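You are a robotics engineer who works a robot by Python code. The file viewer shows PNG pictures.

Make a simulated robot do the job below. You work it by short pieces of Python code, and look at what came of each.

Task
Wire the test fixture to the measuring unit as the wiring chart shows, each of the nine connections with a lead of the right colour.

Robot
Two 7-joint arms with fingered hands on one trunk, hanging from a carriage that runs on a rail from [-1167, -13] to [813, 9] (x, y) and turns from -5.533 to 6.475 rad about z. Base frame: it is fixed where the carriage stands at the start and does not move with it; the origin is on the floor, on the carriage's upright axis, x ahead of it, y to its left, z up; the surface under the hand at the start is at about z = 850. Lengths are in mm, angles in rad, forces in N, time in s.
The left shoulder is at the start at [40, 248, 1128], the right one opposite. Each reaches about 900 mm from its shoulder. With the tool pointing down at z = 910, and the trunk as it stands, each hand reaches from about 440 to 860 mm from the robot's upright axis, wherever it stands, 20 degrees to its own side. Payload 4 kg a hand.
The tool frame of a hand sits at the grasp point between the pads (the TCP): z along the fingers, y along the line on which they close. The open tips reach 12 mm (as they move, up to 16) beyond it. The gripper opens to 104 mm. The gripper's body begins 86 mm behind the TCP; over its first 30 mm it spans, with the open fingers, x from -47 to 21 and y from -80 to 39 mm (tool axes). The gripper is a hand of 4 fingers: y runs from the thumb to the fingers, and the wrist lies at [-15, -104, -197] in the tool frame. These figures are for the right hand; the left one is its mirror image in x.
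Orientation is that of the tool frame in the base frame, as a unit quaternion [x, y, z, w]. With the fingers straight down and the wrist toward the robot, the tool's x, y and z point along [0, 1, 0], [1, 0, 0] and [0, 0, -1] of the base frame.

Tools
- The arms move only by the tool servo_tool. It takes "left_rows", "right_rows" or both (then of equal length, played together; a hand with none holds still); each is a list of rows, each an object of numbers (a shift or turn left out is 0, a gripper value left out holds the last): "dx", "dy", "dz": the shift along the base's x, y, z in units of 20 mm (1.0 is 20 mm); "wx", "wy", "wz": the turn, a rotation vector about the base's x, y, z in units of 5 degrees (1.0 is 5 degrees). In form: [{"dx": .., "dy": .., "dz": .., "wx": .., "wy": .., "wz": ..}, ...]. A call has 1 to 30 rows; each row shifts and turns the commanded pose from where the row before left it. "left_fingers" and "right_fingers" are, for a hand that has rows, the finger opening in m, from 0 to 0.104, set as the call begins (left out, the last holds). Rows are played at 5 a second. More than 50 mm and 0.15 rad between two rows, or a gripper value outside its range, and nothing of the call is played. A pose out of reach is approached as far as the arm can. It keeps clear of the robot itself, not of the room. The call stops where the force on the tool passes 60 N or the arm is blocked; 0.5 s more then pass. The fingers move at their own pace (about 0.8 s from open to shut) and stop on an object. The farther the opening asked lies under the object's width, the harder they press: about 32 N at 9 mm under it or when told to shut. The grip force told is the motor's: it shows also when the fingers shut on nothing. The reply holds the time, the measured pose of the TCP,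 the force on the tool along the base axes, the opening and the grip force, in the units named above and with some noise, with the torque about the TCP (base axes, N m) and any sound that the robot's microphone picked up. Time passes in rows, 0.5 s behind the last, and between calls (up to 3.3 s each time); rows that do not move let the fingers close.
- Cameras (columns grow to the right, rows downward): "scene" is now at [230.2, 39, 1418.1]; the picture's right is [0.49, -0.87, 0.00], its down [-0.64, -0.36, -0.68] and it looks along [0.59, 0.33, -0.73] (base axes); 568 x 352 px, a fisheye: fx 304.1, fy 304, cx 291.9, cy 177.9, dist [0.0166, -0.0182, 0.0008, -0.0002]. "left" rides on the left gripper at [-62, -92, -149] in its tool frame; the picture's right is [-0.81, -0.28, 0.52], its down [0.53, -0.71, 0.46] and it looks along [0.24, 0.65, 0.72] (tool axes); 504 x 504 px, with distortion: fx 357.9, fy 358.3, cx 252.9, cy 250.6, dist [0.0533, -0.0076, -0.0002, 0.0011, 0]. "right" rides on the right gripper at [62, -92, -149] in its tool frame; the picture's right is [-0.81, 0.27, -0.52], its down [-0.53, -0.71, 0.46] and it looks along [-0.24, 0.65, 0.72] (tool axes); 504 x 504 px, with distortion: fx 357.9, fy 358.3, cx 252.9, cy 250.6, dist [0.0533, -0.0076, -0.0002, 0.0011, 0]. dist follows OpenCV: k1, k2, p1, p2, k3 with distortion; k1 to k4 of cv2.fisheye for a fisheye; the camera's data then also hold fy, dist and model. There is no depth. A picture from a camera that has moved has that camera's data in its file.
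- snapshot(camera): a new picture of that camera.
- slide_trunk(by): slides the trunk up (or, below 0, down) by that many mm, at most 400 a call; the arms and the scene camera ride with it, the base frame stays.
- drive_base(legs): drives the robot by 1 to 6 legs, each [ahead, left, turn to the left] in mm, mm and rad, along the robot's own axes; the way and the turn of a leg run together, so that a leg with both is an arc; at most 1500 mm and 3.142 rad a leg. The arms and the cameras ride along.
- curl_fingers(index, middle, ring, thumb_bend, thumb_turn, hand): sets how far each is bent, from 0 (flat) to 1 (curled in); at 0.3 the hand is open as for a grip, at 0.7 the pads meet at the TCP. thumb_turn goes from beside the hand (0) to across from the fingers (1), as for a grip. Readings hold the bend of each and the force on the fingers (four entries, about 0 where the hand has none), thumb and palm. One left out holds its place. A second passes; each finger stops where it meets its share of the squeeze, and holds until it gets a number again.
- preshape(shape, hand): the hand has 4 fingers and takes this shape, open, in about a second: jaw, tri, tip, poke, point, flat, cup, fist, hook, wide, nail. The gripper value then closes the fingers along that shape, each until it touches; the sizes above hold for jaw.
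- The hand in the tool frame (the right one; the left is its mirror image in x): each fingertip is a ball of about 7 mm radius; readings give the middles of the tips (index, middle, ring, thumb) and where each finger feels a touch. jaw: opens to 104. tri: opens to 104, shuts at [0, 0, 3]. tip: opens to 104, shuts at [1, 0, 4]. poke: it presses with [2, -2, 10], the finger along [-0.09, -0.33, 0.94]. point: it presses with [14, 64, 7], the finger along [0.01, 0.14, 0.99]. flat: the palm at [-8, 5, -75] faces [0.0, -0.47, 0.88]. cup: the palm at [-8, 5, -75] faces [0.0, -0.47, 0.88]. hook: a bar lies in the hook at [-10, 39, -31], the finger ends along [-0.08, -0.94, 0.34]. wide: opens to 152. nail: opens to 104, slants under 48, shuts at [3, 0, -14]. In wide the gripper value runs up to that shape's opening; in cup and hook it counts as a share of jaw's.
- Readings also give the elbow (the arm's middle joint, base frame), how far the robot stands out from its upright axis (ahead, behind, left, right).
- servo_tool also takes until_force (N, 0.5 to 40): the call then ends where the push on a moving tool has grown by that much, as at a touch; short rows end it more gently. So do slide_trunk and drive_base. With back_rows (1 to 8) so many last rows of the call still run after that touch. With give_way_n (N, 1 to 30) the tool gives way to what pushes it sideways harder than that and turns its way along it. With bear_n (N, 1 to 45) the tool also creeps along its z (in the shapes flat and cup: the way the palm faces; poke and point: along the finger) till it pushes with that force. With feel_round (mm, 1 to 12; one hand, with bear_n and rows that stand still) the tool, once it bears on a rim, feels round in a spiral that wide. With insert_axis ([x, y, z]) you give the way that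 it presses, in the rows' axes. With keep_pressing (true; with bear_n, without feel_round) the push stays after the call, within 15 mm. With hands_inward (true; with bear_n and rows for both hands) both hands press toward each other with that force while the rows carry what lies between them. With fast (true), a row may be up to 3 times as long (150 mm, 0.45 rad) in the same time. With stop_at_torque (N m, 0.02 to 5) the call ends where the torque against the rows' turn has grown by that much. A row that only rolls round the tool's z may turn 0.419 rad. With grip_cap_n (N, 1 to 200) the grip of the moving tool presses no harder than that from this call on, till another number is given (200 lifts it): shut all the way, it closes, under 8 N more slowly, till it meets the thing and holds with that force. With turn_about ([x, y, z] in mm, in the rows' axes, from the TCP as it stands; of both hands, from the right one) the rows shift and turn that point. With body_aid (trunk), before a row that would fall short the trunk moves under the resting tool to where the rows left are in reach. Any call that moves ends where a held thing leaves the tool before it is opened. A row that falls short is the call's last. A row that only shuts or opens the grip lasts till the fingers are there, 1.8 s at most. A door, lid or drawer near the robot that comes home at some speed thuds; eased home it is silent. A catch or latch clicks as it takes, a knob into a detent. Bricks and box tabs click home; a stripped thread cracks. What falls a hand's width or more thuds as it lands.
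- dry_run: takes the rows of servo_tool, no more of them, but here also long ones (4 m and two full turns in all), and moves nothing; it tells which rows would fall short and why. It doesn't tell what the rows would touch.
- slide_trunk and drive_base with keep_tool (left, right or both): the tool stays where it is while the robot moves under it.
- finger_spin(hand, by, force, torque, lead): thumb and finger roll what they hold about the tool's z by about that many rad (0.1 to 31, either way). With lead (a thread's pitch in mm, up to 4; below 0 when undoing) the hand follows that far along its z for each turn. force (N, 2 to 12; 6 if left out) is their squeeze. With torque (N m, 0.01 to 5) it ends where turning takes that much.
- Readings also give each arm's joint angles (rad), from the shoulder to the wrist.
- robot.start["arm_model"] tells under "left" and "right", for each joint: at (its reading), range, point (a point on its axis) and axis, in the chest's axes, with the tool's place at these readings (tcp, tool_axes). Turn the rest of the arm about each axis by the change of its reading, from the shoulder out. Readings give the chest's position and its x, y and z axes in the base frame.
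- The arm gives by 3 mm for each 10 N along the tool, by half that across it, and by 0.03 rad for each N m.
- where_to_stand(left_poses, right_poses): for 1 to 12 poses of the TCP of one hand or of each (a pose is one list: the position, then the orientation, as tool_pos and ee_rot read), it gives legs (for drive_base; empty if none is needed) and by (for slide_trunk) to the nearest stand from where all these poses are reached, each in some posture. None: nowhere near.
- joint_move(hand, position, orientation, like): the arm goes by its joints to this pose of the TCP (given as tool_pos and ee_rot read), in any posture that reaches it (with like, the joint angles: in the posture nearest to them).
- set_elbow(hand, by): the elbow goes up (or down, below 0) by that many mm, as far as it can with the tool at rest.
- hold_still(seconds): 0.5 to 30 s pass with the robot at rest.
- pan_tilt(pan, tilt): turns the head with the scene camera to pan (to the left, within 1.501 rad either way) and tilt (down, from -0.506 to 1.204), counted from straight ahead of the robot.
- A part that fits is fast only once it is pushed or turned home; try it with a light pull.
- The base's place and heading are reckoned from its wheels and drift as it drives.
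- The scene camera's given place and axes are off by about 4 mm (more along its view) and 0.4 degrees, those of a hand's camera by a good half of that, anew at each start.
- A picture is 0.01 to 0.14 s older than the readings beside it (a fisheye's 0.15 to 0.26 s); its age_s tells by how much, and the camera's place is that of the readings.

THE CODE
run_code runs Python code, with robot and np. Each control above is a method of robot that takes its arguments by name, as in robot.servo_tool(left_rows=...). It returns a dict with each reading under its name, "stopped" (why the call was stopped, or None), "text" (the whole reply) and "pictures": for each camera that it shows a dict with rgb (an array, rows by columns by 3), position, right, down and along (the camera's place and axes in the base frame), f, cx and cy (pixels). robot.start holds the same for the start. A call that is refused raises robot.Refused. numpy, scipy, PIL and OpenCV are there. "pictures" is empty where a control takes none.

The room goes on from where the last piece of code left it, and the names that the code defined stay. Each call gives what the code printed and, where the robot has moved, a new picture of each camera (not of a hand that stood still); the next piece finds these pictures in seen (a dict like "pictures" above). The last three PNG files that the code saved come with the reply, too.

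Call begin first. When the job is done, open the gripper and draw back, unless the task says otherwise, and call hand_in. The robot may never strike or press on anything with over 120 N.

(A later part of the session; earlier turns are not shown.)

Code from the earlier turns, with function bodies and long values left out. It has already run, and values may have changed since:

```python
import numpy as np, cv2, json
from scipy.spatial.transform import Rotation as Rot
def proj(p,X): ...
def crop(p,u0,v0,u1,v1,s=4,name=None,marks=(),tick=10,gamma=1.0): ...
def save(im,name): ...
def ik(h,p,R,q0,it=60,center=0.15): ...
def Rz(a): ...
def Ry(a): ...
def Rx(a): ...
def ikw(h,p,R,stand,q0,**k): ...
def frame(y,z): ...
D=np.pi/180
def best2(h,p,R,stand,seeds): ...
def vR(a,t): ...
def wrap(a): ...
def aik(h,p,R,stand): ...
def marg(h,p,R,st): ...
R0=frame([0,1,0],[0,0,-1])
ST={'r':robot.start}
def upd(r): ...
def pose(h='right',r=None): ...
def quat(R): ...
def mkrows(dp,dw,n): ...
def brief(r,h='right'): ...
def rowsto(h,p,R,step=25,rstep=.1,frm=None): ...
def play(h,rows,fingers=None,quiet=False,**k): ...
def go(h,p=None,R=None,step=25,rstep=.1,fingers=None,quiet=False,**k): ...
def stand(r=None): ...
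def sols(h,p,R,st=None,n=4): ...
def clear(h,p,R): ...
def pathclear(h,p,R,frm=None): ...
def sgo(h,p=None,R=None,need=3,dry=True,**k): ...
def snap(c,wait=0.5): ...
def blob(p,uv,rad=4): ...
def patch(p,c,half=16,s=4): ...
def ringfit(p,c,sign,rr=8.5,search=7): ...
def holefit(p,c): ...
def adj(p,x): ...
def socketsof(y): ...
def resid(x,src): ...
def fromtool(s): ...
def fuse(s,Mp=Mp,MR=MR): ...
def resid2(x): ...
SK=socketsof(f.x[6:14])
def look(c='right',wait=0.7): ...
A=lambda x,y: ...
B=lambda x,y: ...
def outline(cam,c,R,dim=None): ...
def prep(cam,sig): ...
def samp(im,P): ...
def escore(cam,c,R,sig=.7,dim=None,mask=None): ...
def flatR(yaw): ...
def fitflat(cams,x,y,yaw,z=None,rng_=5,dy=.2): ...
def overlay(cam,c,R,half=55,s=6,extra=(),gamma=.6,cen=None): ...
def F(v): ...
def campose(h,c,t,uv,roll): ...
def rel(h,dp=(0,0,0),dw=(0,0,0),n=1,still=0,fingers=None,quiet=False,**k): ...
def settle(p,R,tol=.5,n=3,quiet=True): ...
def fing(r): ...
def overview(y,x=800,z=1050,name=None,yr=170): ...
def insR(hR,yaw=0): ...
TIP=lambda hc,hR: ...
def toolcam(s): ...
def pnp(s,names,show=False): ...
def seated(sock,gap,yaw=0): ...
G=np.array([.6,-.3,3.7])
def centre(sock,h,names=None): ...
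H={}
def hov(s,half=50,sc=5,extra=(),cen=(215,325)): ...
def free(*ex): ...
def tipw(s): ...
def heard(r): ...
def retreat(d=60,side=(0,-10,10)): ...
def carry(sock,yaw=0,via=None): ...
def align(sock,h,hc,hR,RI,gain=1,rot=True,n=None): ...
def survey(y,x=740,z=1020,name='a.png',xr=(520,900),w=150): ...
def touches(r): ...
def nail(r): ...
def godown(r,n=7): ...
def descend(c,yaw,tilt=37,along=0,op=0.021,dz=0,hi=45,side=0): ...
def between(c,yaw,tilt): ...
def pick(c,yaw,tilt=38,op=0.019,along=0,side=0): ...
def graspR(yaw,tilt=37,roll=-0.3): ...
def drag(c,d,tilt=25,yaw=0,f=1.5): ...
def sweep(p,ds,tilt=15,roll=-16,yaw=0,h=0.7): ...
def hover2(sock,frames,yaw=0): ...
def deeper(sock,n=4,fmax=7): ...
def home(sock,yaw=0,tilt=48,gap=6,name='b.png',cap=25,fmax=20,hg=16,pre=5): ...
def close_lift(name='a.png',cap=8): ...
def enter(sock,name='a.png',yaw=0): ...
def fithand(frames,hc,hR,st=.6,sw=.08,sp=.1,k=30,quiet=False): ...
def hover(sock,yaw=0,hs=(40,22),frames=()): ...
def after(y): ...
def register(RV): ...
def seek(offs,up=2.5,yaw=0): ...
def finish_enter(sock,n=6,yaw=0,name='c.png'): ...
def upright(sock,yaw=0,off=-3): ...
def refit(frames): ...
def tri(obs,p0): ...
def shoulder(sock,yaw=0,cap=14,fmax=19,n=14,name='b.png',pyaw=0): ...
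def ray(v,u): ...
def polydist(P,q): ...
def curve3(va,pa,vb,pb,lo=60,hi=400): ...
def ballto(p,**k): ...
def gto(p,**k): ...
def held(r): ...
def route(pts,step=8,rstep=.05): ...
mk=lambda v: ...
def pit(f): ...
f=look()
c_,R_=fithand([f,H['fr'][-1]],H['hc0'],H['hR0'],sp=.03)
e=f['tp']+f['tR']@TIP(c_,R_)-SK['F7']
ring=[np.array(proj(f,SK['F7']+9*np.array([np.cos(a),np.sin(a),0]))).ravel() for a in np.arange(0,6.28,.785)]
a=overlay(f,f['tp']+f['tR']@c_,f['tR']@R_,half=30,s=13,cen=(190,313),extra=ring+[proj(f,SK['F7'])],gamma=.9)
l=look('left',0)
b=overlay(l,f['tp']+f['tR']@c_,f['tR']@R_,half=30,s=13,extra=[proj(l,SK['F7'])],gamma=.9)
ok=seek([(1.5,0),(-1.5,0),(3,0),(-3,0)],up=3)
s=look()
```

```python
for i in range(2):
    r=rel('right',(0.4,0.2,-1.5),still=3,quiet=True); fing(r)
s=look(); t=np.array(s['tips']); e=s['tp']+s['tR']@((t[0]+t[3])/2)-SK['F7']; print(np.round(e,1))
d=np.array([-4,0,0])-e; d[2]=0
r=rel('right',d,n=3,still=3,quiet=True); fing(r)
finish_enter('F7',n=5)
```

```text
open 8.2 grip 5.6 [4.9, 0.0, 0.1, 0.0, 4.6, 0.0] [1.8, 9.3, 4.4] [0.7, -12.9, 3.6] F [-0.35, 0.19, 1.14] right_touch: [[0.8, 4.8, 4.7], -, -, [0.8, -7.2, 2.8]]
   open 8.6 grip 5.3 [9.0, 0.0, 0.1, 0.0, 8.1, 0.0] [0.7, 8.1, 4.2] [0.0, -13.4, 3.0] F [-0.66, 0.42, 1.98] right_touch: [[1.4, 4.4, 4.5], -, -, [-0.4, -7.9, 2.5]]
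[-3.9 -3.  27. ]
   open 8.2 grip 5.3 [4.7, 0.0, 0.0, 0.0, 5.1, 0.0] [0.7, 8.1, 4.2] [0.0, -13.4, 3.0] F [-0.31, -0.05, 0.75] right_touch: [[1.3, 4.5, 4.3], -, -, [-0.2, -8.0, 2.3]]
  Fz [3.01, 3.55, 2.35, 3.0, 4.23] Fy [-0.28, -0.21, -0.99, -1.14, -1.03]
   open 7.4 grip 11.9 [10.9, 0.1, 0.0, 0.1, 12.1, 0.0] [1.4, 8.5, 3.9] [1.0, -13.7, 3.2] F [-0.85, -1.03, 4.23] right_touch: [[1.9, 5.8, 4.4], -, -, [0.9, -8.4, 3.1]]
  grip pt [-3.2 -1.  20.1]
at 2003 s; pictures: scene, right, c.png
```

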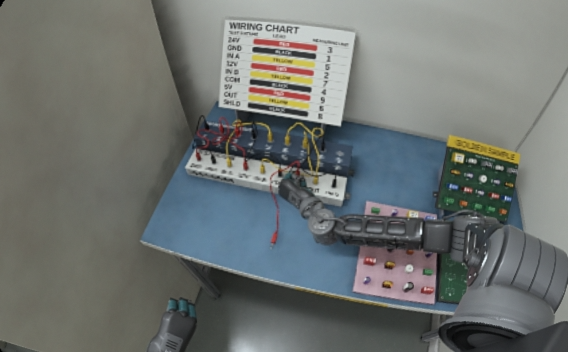

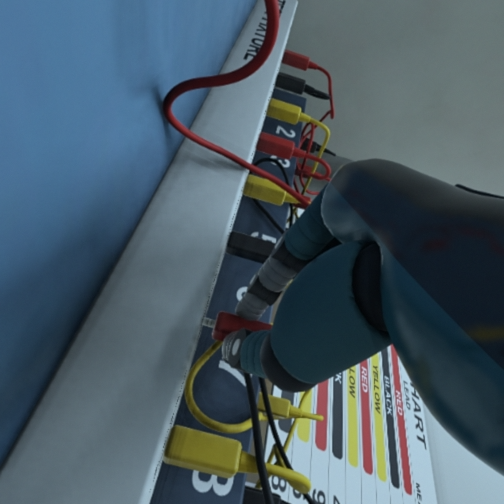

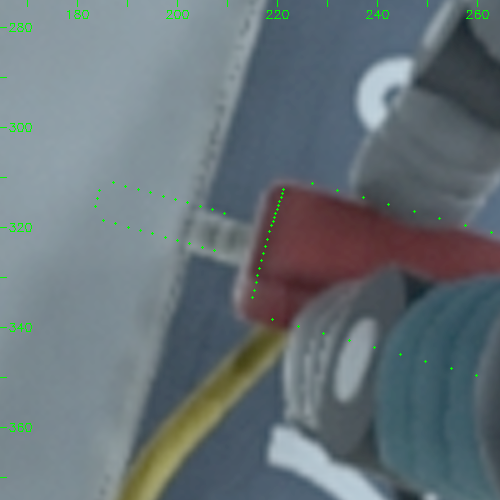

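```python
rel('right',(0,0,1),quiet=True)
r=rel('right',n=4,fingers=0.026,quiet=True)
p,R=pose(); r=rel('right',(1,0,2),(0,13*D,0),n=4,turn_about=(R@G).tolist(),until_force=5,quiet=True); fing(r)
ok=home('F7',tilt=48,gap=6,pre=3,hg=17); print(ok)
```

```text
open 26.1 grip 0.1 [0.0, 0.0, 0.1, 0.0, 0.0, 0.0] [0.5, 19.6, 4.2] [0.4, -20.8, 3.4] F None
  right stop: stopped in row 2 (right hand): the held thing left the tool; the commanded pose is now the measured one pos [819.2, 294.2, 915.3] F [0.05, -0.35, -0.03] open 16.9 grip 0.1 q [-0.2, 0.82, -0.3, 1.73, -0.63, -0.74, 0.49] elb [625.0, -152.0, 1146.0] cz 1374.2
  centre by [ 2.9 -2.1  0.7] [-3.3 15.8  1.9]
  grip point [-0.1 -1.3 24.3] []
   open 4.9 grip 24.7 [24.6, 0.1, 0.0, 0.1, 23.9, 0.0] [0.6, 8.3, 3.9] [0.5, -10.8, 2.1] F [-0.07, 0.65, 0.26] right_touch: [[0.6, 6.2, 4.2], -, -, [-0.1, -6.0, 3.2]]
    2.5 [-0.82  0.22  2.42] dh 0.4 [0.6, 8.3, 3.9] [-1.0, -12.1, 2.3] 
    5.0 [-1.01 -0.45  6.39] dh 1.2 [0.6, 8.3, 3.9] [-2.1, -11.0, 1.9] 
    6.5 [-0.98 -0.09  7.32] dh 2.3 [0.6, 8.3, 3.9] [-2.1, -11.0, 1.9] 
    8.0 [-1.45 -0.82  8.63] dh 1.5 [0.6, 8.3, 3.9] [-3.3, -11.4, 2.8] 
    9.5 [-1.94  0.39  9.25] dh 0.9 [0.6, 8.3, 3.9] [-3.9, -9.8, 1.5] 
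    11.0 [-1.55 -0.31 10.2 ] dh 1.9 [0.6, 8.3, 3.9] [-5.2, -9.7, 1.3] 
    12.5 [-1.3   0.81  8.65] dh 2.3 [0.6, 8.3, 3.9] [-5.2, -9.7, 1.3] 
    14.0 [-0.38  0.83  7.57] dh 1.7 [0.6, 8.3, 3.9] [-5.2, -9.7, 1.3] heard: snap
    15.5 [-0.96 -0.68  9.31] dh 1.0 [0.6, 8.3, 3.9] [-6.4, -9.8, 2.3] 
    17.0 [-0.74 -0.4  10.63] dh 1.0 [0.6, 8.3, 3.9] [-6.4, -9.8, 2.3] 
    18.5 [-1.82 -1.11 13.57] dh 1.0 [0.6, 8.3, 3.9] [-6.0, -9.1, 1.7] 
SNAP
True
at 2029 s; pictures: scene, right, b.png
```

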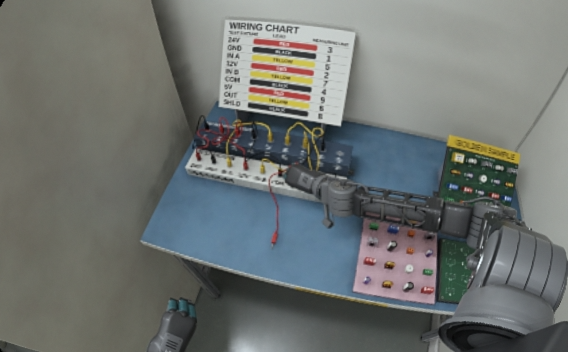

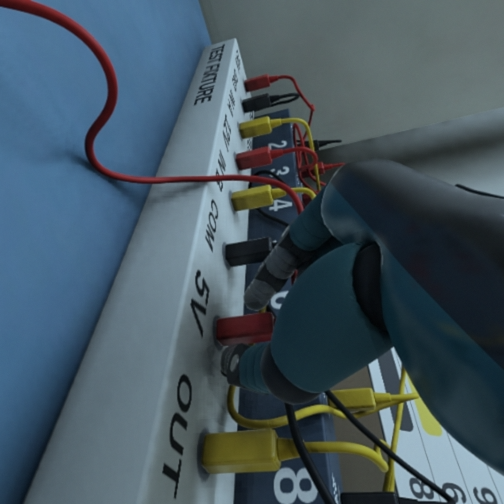

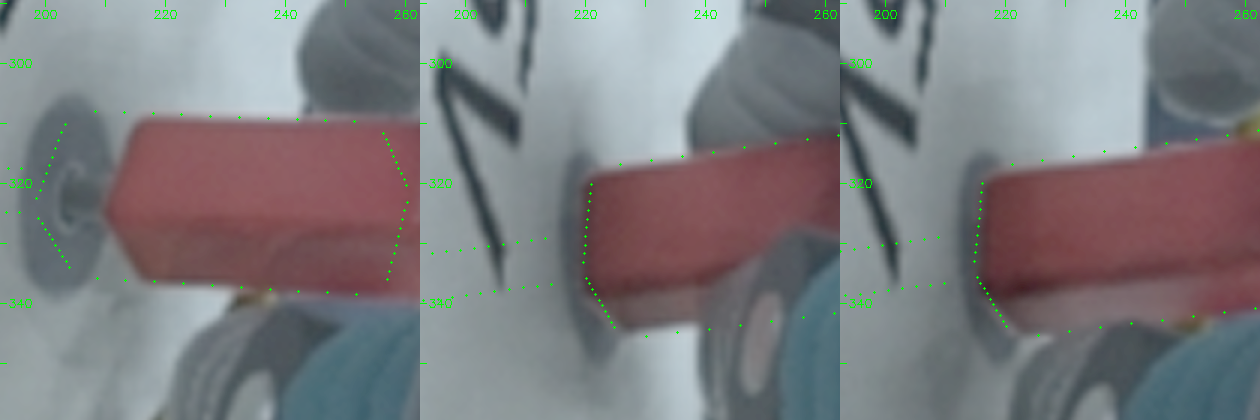

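```python
r=rel('right',(0,0,3),quiet=True)
ok=retreat(side=(0,-5,15)); print(ok); s=look(); save(s['rgb'],'b.png')
sgo('right',(750,280,1020),Ry(-28*D)@R0,quiet=True,until_force=6)
o=survey(290,725,1015,xr=(540,860),w=120); brief(ST['r'])
```

```text
True
  right stop: None pos [726.9, 289.8, 1015.3] F [0.13, -0.13, -0.18] open 23.0 grip 0.2 q [0.33, 1.04, -0.44, 1.87, 0.85, -1.47, -0.02] elb [701.0, -73.0, 1221.0] cz 1373.8
at 2039 s; pictures: scene, right, b.png, a.png
```

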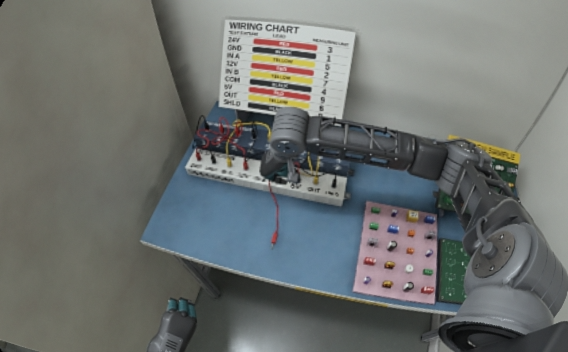

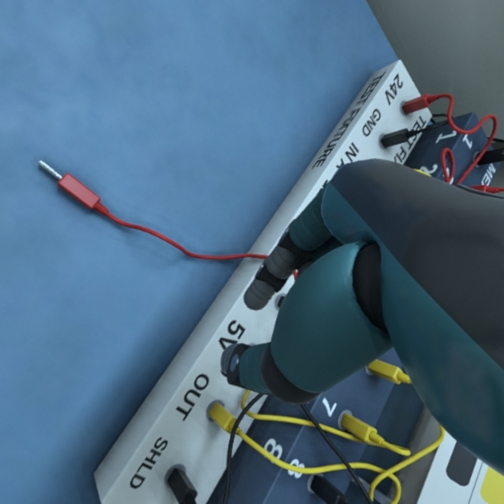

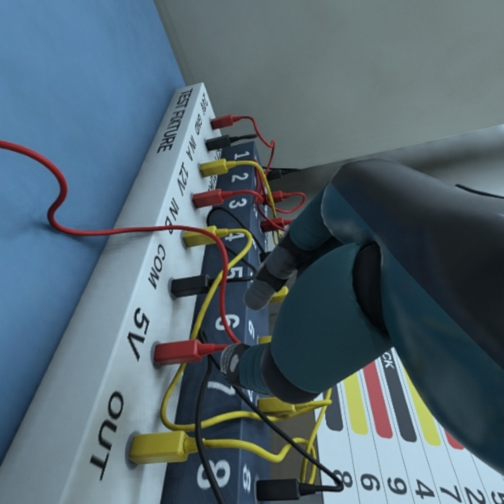

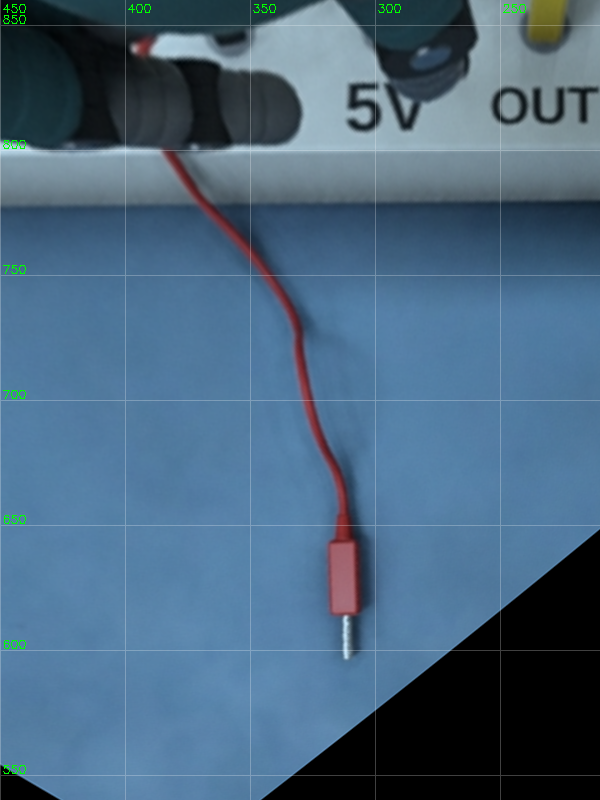

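```python
c,yw,sc=fitflat([o],629,312,0.03); print(c,yw,sc)
sgo('right',(c[0]+45,c[1],965),Ry(22*D)@R0,quiet=True,until_force=6); brief(ST['r'])
pick(c,yw,42,op=0.019,along=-1); brief(ST['r']); save(H['im0'],'a.png')
```

```text
[628.71985487 313.25100226 856.5       ] 0.07125498489630237 6.8617702353953325
  right stop: None pos [673.2, 312.3, 963.6] F [1.0, 0.4, -0.4] open 23.0 grip 0.0 q [-0.06, 0.93, -0.09, 1.71, 1.45, -0.97, -0.26] elb [665.0, -128.0, 1177.0] cz 1373.9
target [632.3 313.5 861.6] at [631.9, 313.7, 861.7]
   open 21.0 grip 0.1 [1.3, 0.0, 0.1, 0.0, 0.1, 0.0] [-0.3, 16.3, 3.9] [0.0, -18.2, 1.8] F [0.23, -0.34, 1.9] right_touch: [[-4.9, 17.4, 11.1], -, -, -]
  refit [ 2.7 -1.9  0. ] 0.016
  hc [-2.7 -2.4  4.4]
  right stop: None pos [632.0, 313.6, 861.9] F [0.83, -0.27, 1.94] open 18.1 grip 0.1 q [0.12, 0.67, -0.2, 1.21, 1.69, -1.15, -0.63] elb [623.0, -69.0, 1122.0] cz 1373.9
at 2054 s; pictures: scene, right, a.png
```

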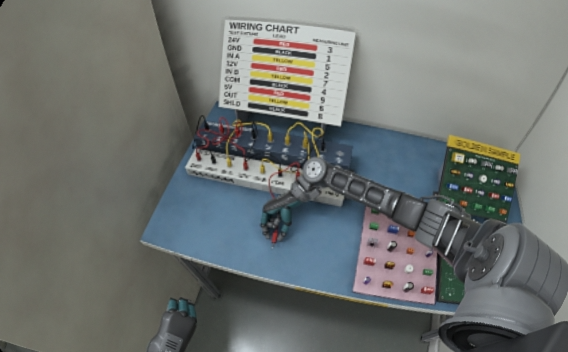

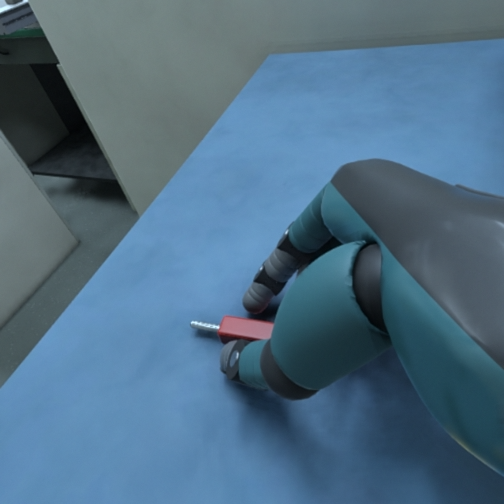

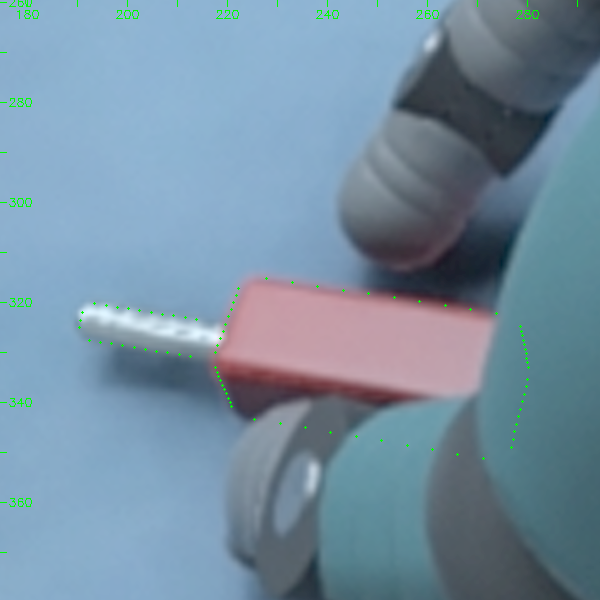

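```python
rel('right',(0,0,2),quiet=True); rel('right',(3.3,-1.2,0),quiet=True); r=rel('right',(0,0,-2),n=2,still=3,quiet=True); fing(r)
between(H['c'],H['yaw'],42)
close_lift()
L=[H['im1']]
for i in range(2):
    r=rel('right',(3,0,12),n=4,still=2,quiet=True); fing(r)
    if r['stopped']: break
    L.append(hov(look(),60,5,cen=(235,320)))
save(np.hstack(L),'a.png')
```

```text
open 21.0 grip 0.1 [2.0, 0.0, 0.1, 0.0, 1.3, 0.1] [-0.3, 16.3, 3.9] [0.4, -18.3, 2.8] F [-0.41, -0.41, 2.92] right_touch: [[-4.8, 16.7, 10.6], -, -, [-5.8, -18.8, 10.1]]
  refit [4.9 0.4 0. ] 0.039
  hc [-3.  -1.3  3. ]
   open 3.3 grip 7.6 [8.8, 0.0, 0.1, 0.0, 10.9, 0.0] [1.2, 10.1, 4.2] [0.7, -11.9, 3.2] F [0.43, -1.25, 3.31] right_touch: [[1.9, 5.2, 3.2], -, -, [0.4, -7.7, 6.2]]
   open 0.1 grip 5.1 [6.3, 0.1, 0.0, 0.0, 6.4, 0.1] [1.1, 11.1, 5.0] [-0.5, -10.9, 3.8] F [-0.13, -0.47, -0.12] right_touch: [[0.7, 6.1, 5.2], -, -, [0.9, -5.5, 3.8]]
  wide pitch 2.0  inhand shift [-0.47 -0.64  0.32] turn deg (roll,pitch,yaw) [-0.2  1.4  6. ] tip [20.19 -5.28 25.46] was [21.45 -1.57 24.82] score 6.1
  grip point in plug frame [ 3.4 -0.9  1.7]
   open 0.2 grip 4.9 [7.2, 0.0, 0.0, 0.1, 7.3, 0.0] [1.1, 11.1, 5.0] [-0.5, -10.9, 3.8] F [0.33, -0.03, 0.08] right_touch: [[0.7, 6.9, 5.0], -, -, [-0.2, -5.4, 4.0]]
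   open 0.2 grip 5.2 [7.1, 0.1, 0.0, 0.1, 7.3, 0.1] [1.1, 11.1, 5.0] [-0.5, -10.9, 3.8] F [-0.24, -0.18, -0.24] right_touch: [[1.9, 7.0, 5.7], -, -, [1.1, -6.1, 4.3]]
at 2067 s; pictures: scene, right, a.png
```

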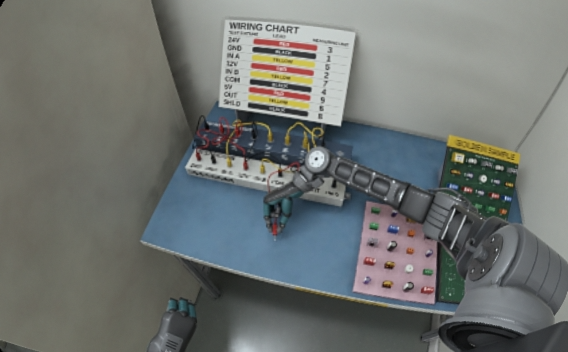

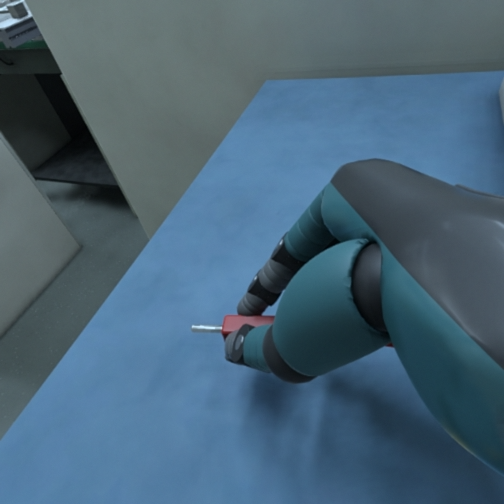

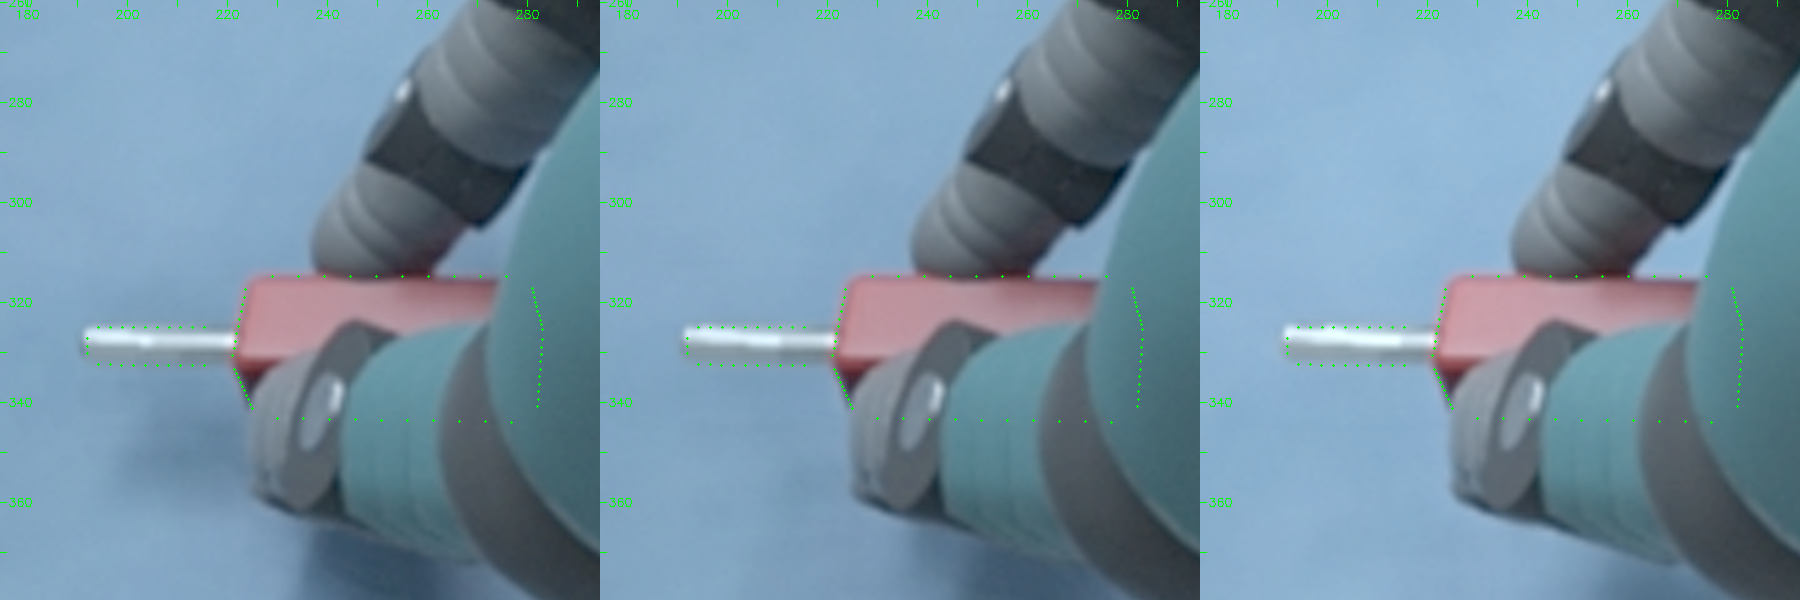

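```python
L=[]
for pt in [((660,305,950),Ry(22*D)@R0),((700,275,1020),Ry(-15*D)@R0),((770,225,1075),None),((850,180,1065),None)]:
    R=pt[1] if pt[1] is not None else insR(H['hR'])
    fs=route([(pt[0],R)]); w=pit(fs[0]); L.append(hov(fs[0],45,5,cen=(225,320)))
    if w<-24 or not held(ST['r']): break
save(np.hstack(L),'a.png'); brief(ST['r'])
l=look('left',0); save(crop(l,220,0,460,240,s=4),'b.png')
```

```text
open 0.2 grip 4.8 [7.3, 0.0, 0.1, 0.1, 7.3, 0.0] [1.1, 11.1, 5.0] [-0.5, -10.9, 3.8] F [0.65, -0.19, -0.22] right_touch: [[0.2, 7.2, 4.5], -, -, [1.1, -5.1, 3.9]]
   turn [ 2.8 -0.7  7.1]
   open 0.2 grip 4.4 [7.4, 0.0, 0.1, 0.0, 7.4, 0.0] [1.1, 11.1, 5.0] [-0.5, -10.9, 3.8] F [0.24, -0.18, -0.5] right_touch: [[1.3, 7.1, 5.3], -, -, [1.6, -4.8, 3.8]]
   turn [ 5.4 -1.   6.4]
   open 0.2 grip 5.0 [7.4, 0.0, 0.1, 0.1, 7.4, 0.0] [1.1, 11.1, 5.0] [-0.5, -10.9, 3.8] F [-0.01, -0.13, -0.2] right_touch: [[0.7, 7.4, 5.6], -, -, [1.2, -5.2, 4.2]]
   turn [ 6.3 -1.3  4.6]
   open 0.1 grip 5.3 [7.6, 0.0, 0.0, 0.1, 7.5, 0.1] [1.1, 11.1, 5.0] [-0.5, -10.9, 3.8] F [-0.21, -0.09, -0.27] right_touch: [[-0.7, 6.6, 5.3], -, -, [0.1, -6.1, 3.6]]
   turn [11.1 -3.4  5.9]
  right stop: None pos [850.2, 178.5, 1064.6] F [-0.21, -0.09, -0.27] open 0.1 grip 5.3 q [-0.92, 0.87, 0.62, 2.2, 0.13, -0.6, 0.0] elb [605.0, -278.0, 1234.0] cz 1373.7
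at 2082 s; pictures: scene, right, a.png, b.png
```

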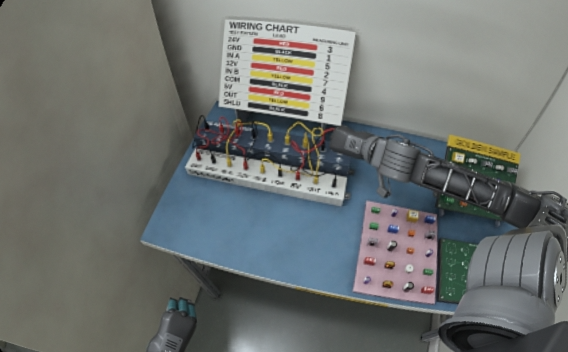

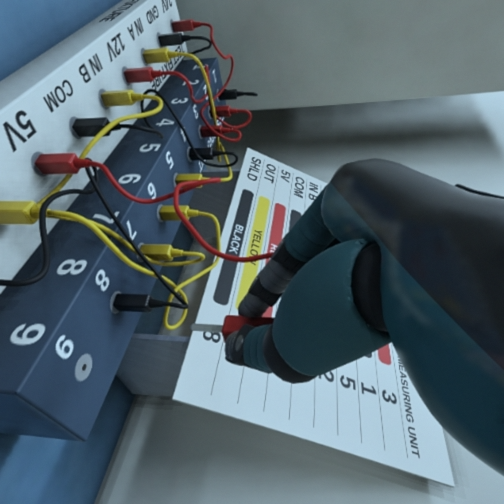

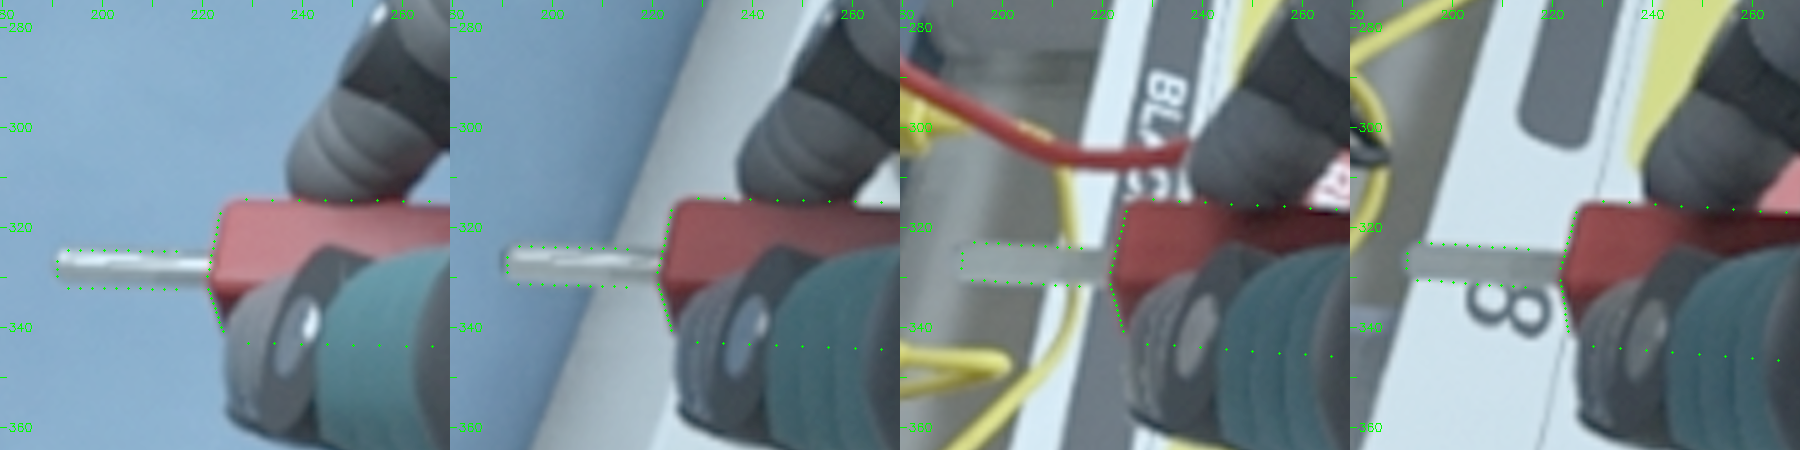

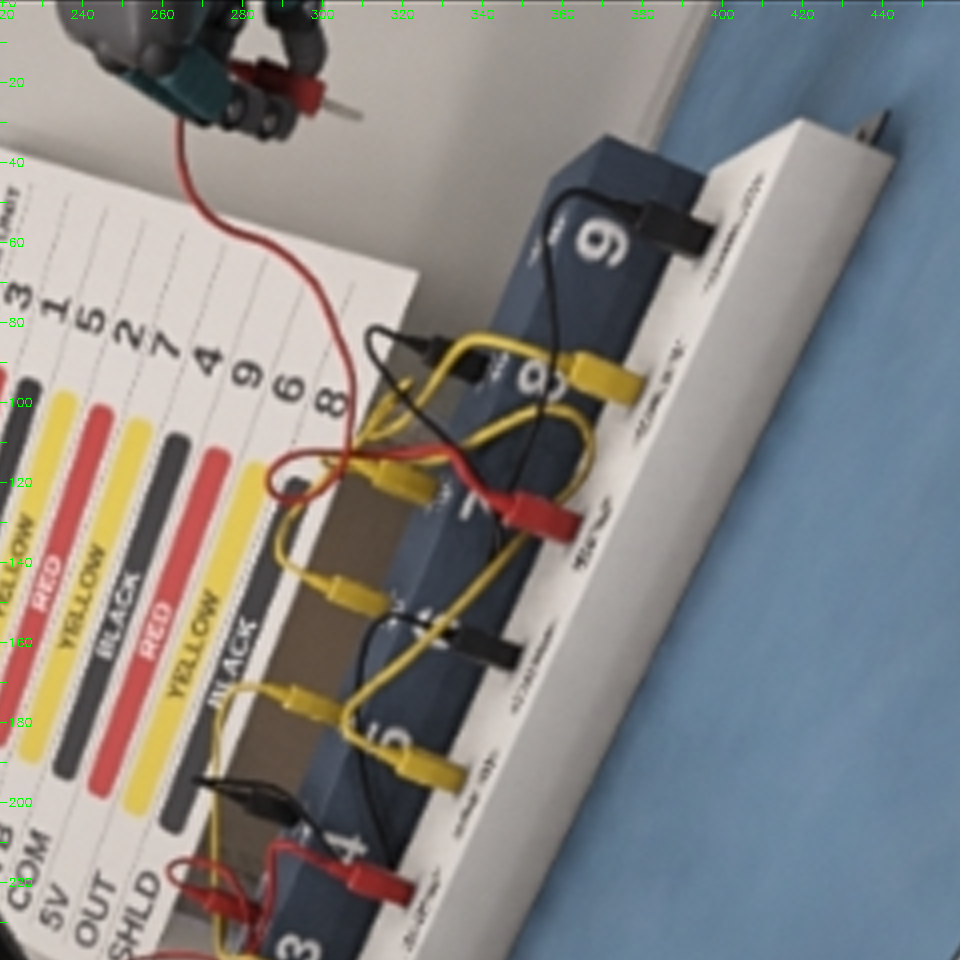

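```python
t=np.array(fs[0]['tips']); Gm=(t[0]+t[3])/2
Rr=Rot.from_rotvec(H['hR0']@np.array([2,-.5,5.5])*D).as_matrix()
H['hc0']=Gm+Rr@(H['hc0']-Gm)+[-.3,0,.2]; H['hR0']=Rr@H['hR0']
refit(fs)
fs=route([((900,178,1020),insR(H['hR']))])
hover('U9',hs=(26,14),frames=fs); brief(ST['r'])
```

```text
wide pitch -3.3  inhand shift [-0.48 -0.84 -0.07] turn deg (roll,pitch,yaw) [ 2.3 -2.6 -0.2] tip [21.55 -5.47 23.57] was [21.11 -4.7  24.62] score 8.6
   open 0.1 grip 4.6 [7.6, 0.0, 0.0, 0.0, 7.6, 0.0] [1.1, 11.1, 5.0] [-0.5, -10.9, 3.8] F [-0.06, 0.13, -0.38] right_touch: [[0.0, 5.2, 4.5], -, -, [-0.2, -5.8, 4.2]]
   open 0.0 grip 5.5 [7.1, 0.0, 0.0, 0.0, 7.0, 0.1] [0.9, 10.5, 6.4] [-0.5, -10.9, 3.8] F [-0.01, -0.1, -0.21] right_touch: [[0.6, 7.1, 5.5], -, -, [0.0, -5.2, 4.7]]
  wide pitch -2.4  inhand shift [-0.46 -0.39  0.25] turn deg (roll,pitch,yaw) [ 0.3 -1.8 -0.8] tip [21.3  -4.97 24.25] was [21.11 -5.   24.62] score 5.8
  tip-socket [ 0.22  1.27 13.29] turn [-0.8  0.6 -0.4] ['U9']
  tip-socket [0.4  1.17 8.65] turn [0. 0. 0.] []
  at [0.27 0.05 2.29] []
  right stop: None pos [915.5, 181.1, 969.8] F [-0.24, 0.15, 0.34] open 0.0 grip 5.1 q [-0.65, 0.84, 0.36, 1.8, -0.0, -0.36, 0.0] elb [611.0, -241.0, 1189.0] cz 1373.7
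at 2093 s; pictures: scene, right, a.png
```

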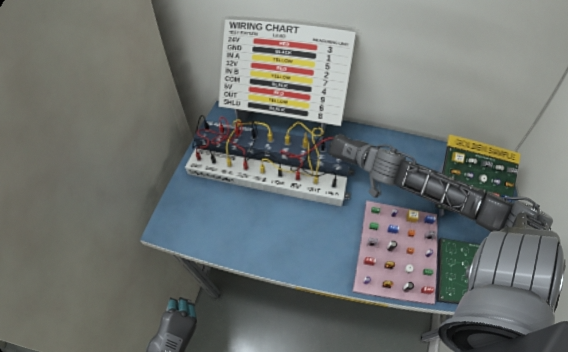

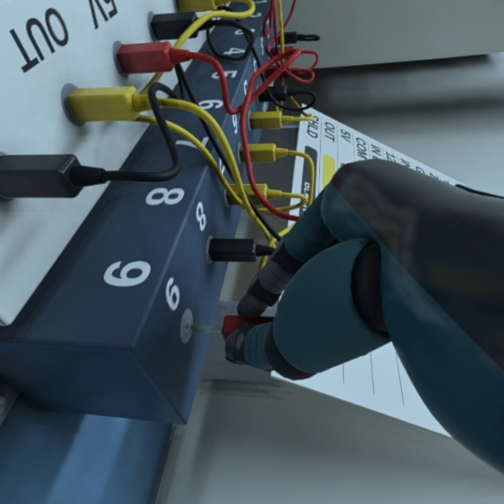

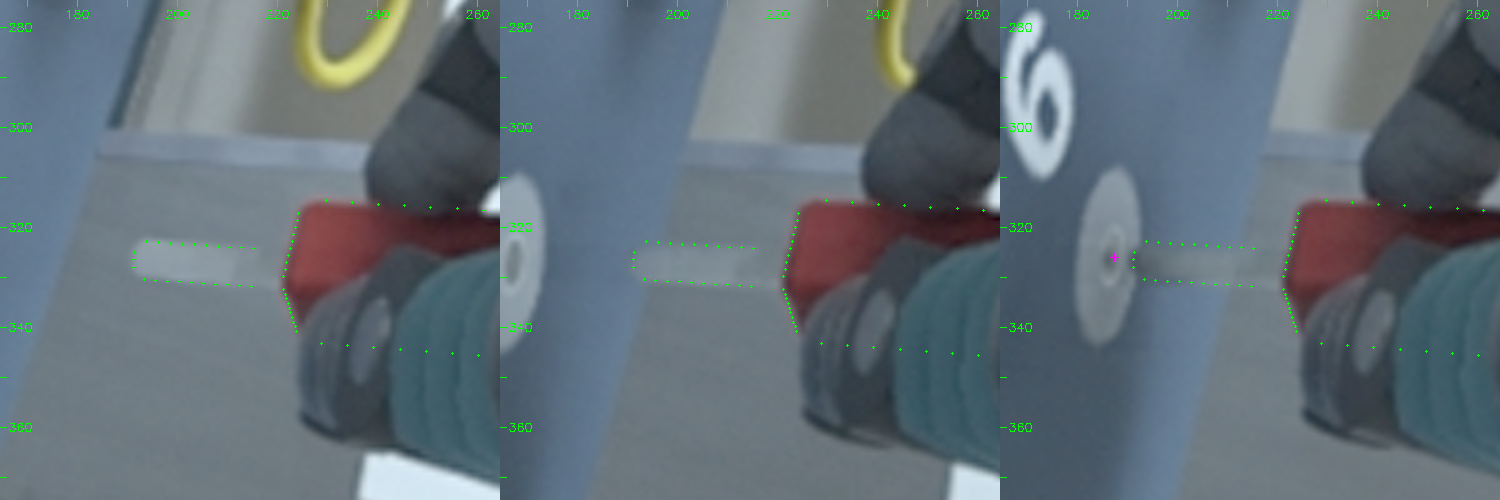

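```python
H['e']=np.array([0.9,0.35,2.5]); ok=enter('U9'); print(ok)
```

```text
Fz [-0.1, 0.07, -0.49, 0.72, 2.12, 4.29, 2.76, 2.83, 3.98] Fy [0.21, 0.34, -0.08, 0.01, -0.2, 0.72, 0.55, -0.15, -1.2]
   open 0.0 grip 11.1 [13.2, 0.1, 0.0, 0.1, 14.3, 0.0] [4.1, 10.0, 5.2] [1.1, -10.7, 4.4] F [-0.57, -1.2, 3.98] right_touch: [[3.4, 7.8, 4.8], -, -, [2.1, -5.2, 3.8]]
  grip pt [-3.4  0.  16.4] ok
True
at 2103 s; pictures: scene, right, a.png
```

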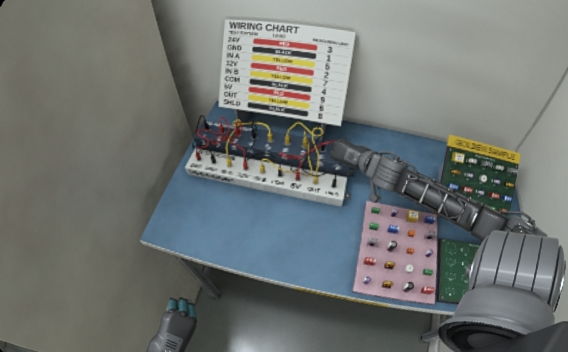

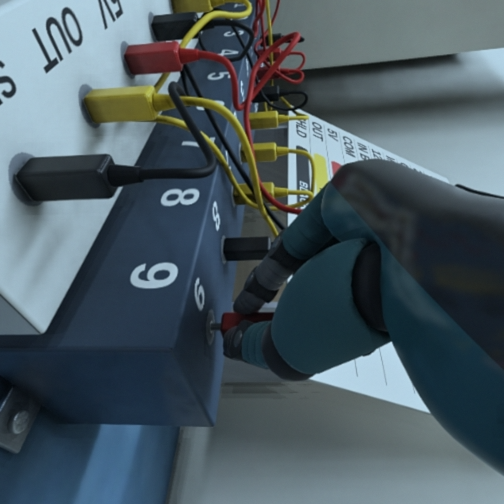

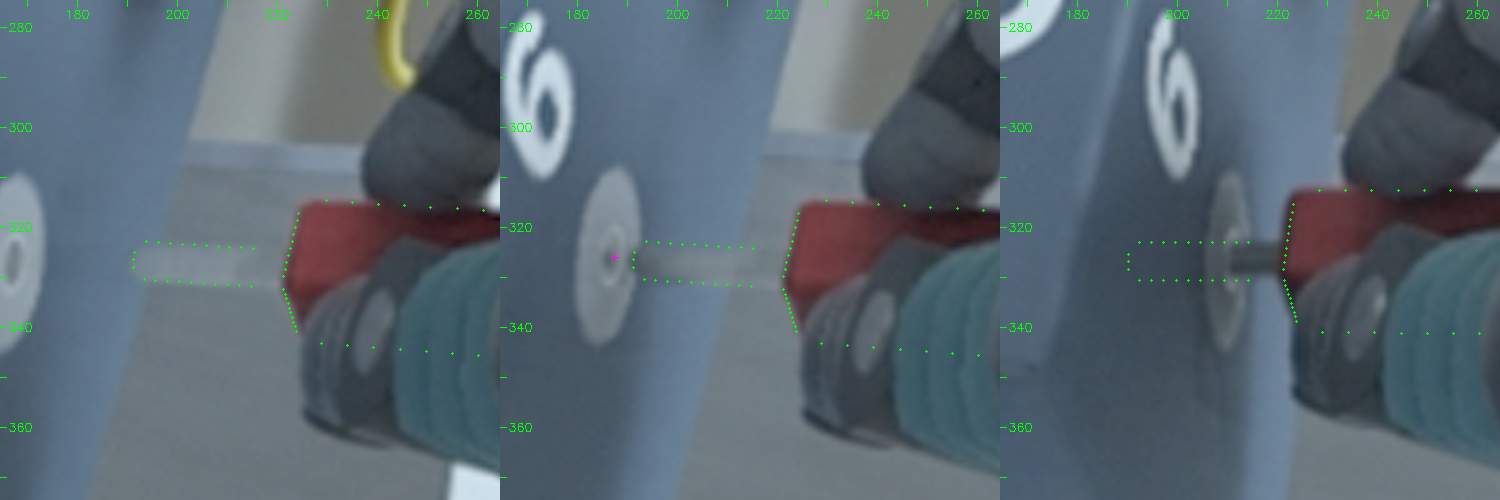

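```python
ok=home('U9',tilt=48,gap=7,pre=3,hg=17); print(ok)
```

```text
centre by [2.6 1.1 5. ] [-9.1  8.9  0.7]
  grip point [-0.4  0.2 23.4] []
   open 3.4 grip 25.0 [23.8, 0.1, 0.1, 0.1, 25.4, 0.0] [0.5, 10.1, 4.4] [-0.4, -10.1, 2.9] F [-0.06, -0.45, -0.07] right_touch: [[1.4, 6.9, 5.1], -, -, [0.2, -5.3, 2.8]]
    2.5 [-0.95 -1.44  3.29] dh 0.6 [0.5, 10.1, 4.4] [-0.4, -10.1, 2.9] 
    5.0 [-0.81 -1.51  6.94] dh 0.6 [0.5, 10.1, 4.4] [-1.1, -9.5, 3.3] 
    6.5 [-1.4  -1.87  8.88] dh 0.8 [0.5, 10.1, 4.4] [-1.9, -10.1, 2.1] 
    8.0 [-1.65 -1.    8.6 ] dh 1.6 [0.5, 10.1, 4.4] [-1.9, -10.1, 2.1] 
    9.5 [-1.19 -0.58  9.65] dh 0.8 [0.5, 10.1, 4.4] [-3.1, -8.5, 3.5] 
    11.0 [-0.68 -0.78 10.54] dh 0.3 [0.5, 10.1, 4.4] [-3.1, -8.5, 3.5] 
    12.5 [-0.78  0.15  8.13] dh 0.0 [0.5, 10.1, 4.4] [-3.1, -8.5, 3.5] heard: snap
    14.0 [-0.21  0.31  7.72] dh -0.1 [0.5, 10.1, 4.4] [-3.1, -8.5, 3.5] 
    15.5 [-0.56  0.46 10.23] dh -0.1 [0.5, 10.1, 4.4] [-4.5, -8.8, 2.6] 
    17.0 [-1.44 -1.06 11.92] dh 1.2 [0.5, 10.1, 4.4] [-3.6, -8.9, 2.2] 
    18.5 [-1.05 -0.51 11.64] dh 0.3 [0.5, 10.1, 4.4] [-5.1, -9.3, 2.5] 
    20.0 [-1.85 -0.98 13.96] dh 0.7 [0.9, 11.1, 4.1] [-6.0, -8.4, 1.9] 
SNAP
True
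at 2125 s; pictures: scene, right, b.png
```

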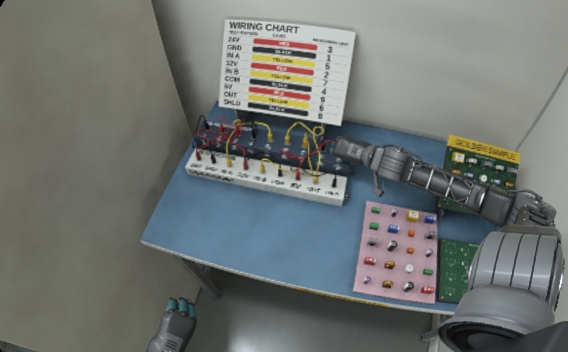

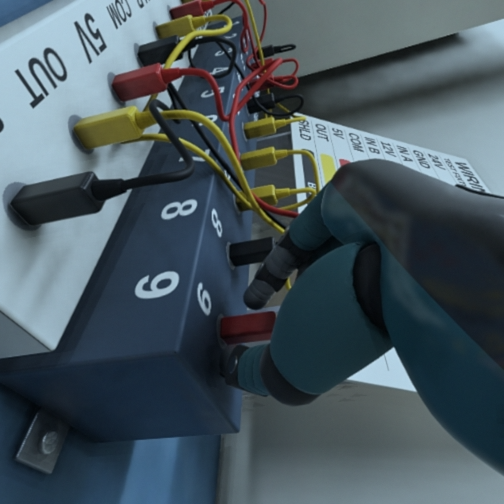

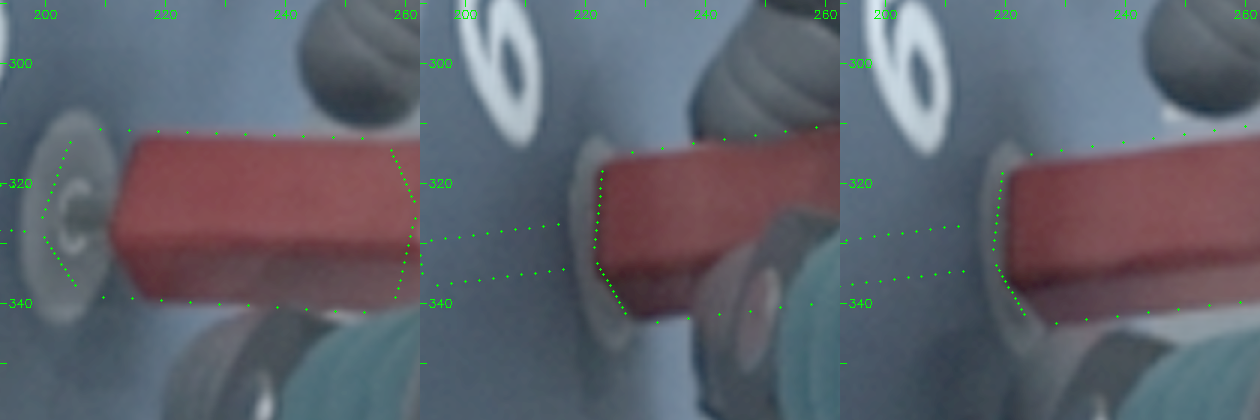

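```python
r=rel('right',(0,0,4),quiet=True)
ok=retreat(side=(0,-12,15)); print(ok)
sgo('right',(820,140,1070),Ry(-40*D)@R0,quiet=True,until_force=5); brief(ST['r'])
sgo('right',(745,160,1040),Ry(-55*D)@R0,quiet=True,until_force=5); brief(ST['r'])
V={}
for y in (170,280,390,500):
    r=sgo('right',(745,y,985),Ry(-55*D)@R0,quiet=True,until_force=5); V[y]=look(); brief(ST['r'])
    if r['stopped']: break
save(np.vstack([np.hstack([cv2.resize(np.rot90(V[y]['rgb'],1)[120:,:],None,fx=1.9,fy=1.9,interpolation=cv2.INTER_CUBIC) for y in ys]) for ys in ((170,280),(390,500))]),'a.png')
```

```text
True
  right stop: None pos [820.8, 140.1, 1070.2] F [0.2, -0.3, 0.7] open 24.2 grip 0.0 q [-1.09, 0.86, 0.83, 2.29, 0.54, -0.74, -0.2] elb [598.0, -300.0, 1267.0] cz 1374.6
  right stop: None pos [745.7, 158.4, 1040.0] F [0.8, 0.5, -0.3] open 24.2 grip 0.0 q [-0.83, 0.5, 0.36, 2.43, -0.19, -0.81, -0.24] elb [502.0, -288.0, 1168.0] cz 1374.3
  right stop: None pos [746.0, 169.1, 985.0] F [0.18, -0.02, -0.12] open 24.2 grip 0.1 q [-0.75, 0.44, 0.25, 2.28, -0.32, -0.71, -0.23] elb [484.0, -269.0, 1143.0] cz 1374.3
  right stop: None pos [743.7, 283.7, 984.2] F [0.27, 0.17, -0.23] open 24.2 grip 0.1 q [-0.34, 0.44, 0.01, 2.1, -0.35, -0.89, -0.28] elb [520.0, -164.0, 1088.0] cz 1374.8
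  right stop: None pos [745.0, 389.2, 986.6] F [-0.05, 0.09, 0.13] open 24.2 grip 0.0 q [0.01, 0.34, -0.14, 1.83, -0.4, -0.94, -0.32] elb [527.0, -58.0, 1065.0] cz 1374.8
  right stop: None pos [744.2, 498.4, 983.9] F [0.17, -0.44, 0.31] open 24.2 grip 0.0 q [0.34, 0.21, -0.23, 1.45, -0.48, -0.89, -0.3] elb [523.0, 47.0, 1084.0] cz 1374.8
at 2157 s; pictures: scene, right, a.png
```

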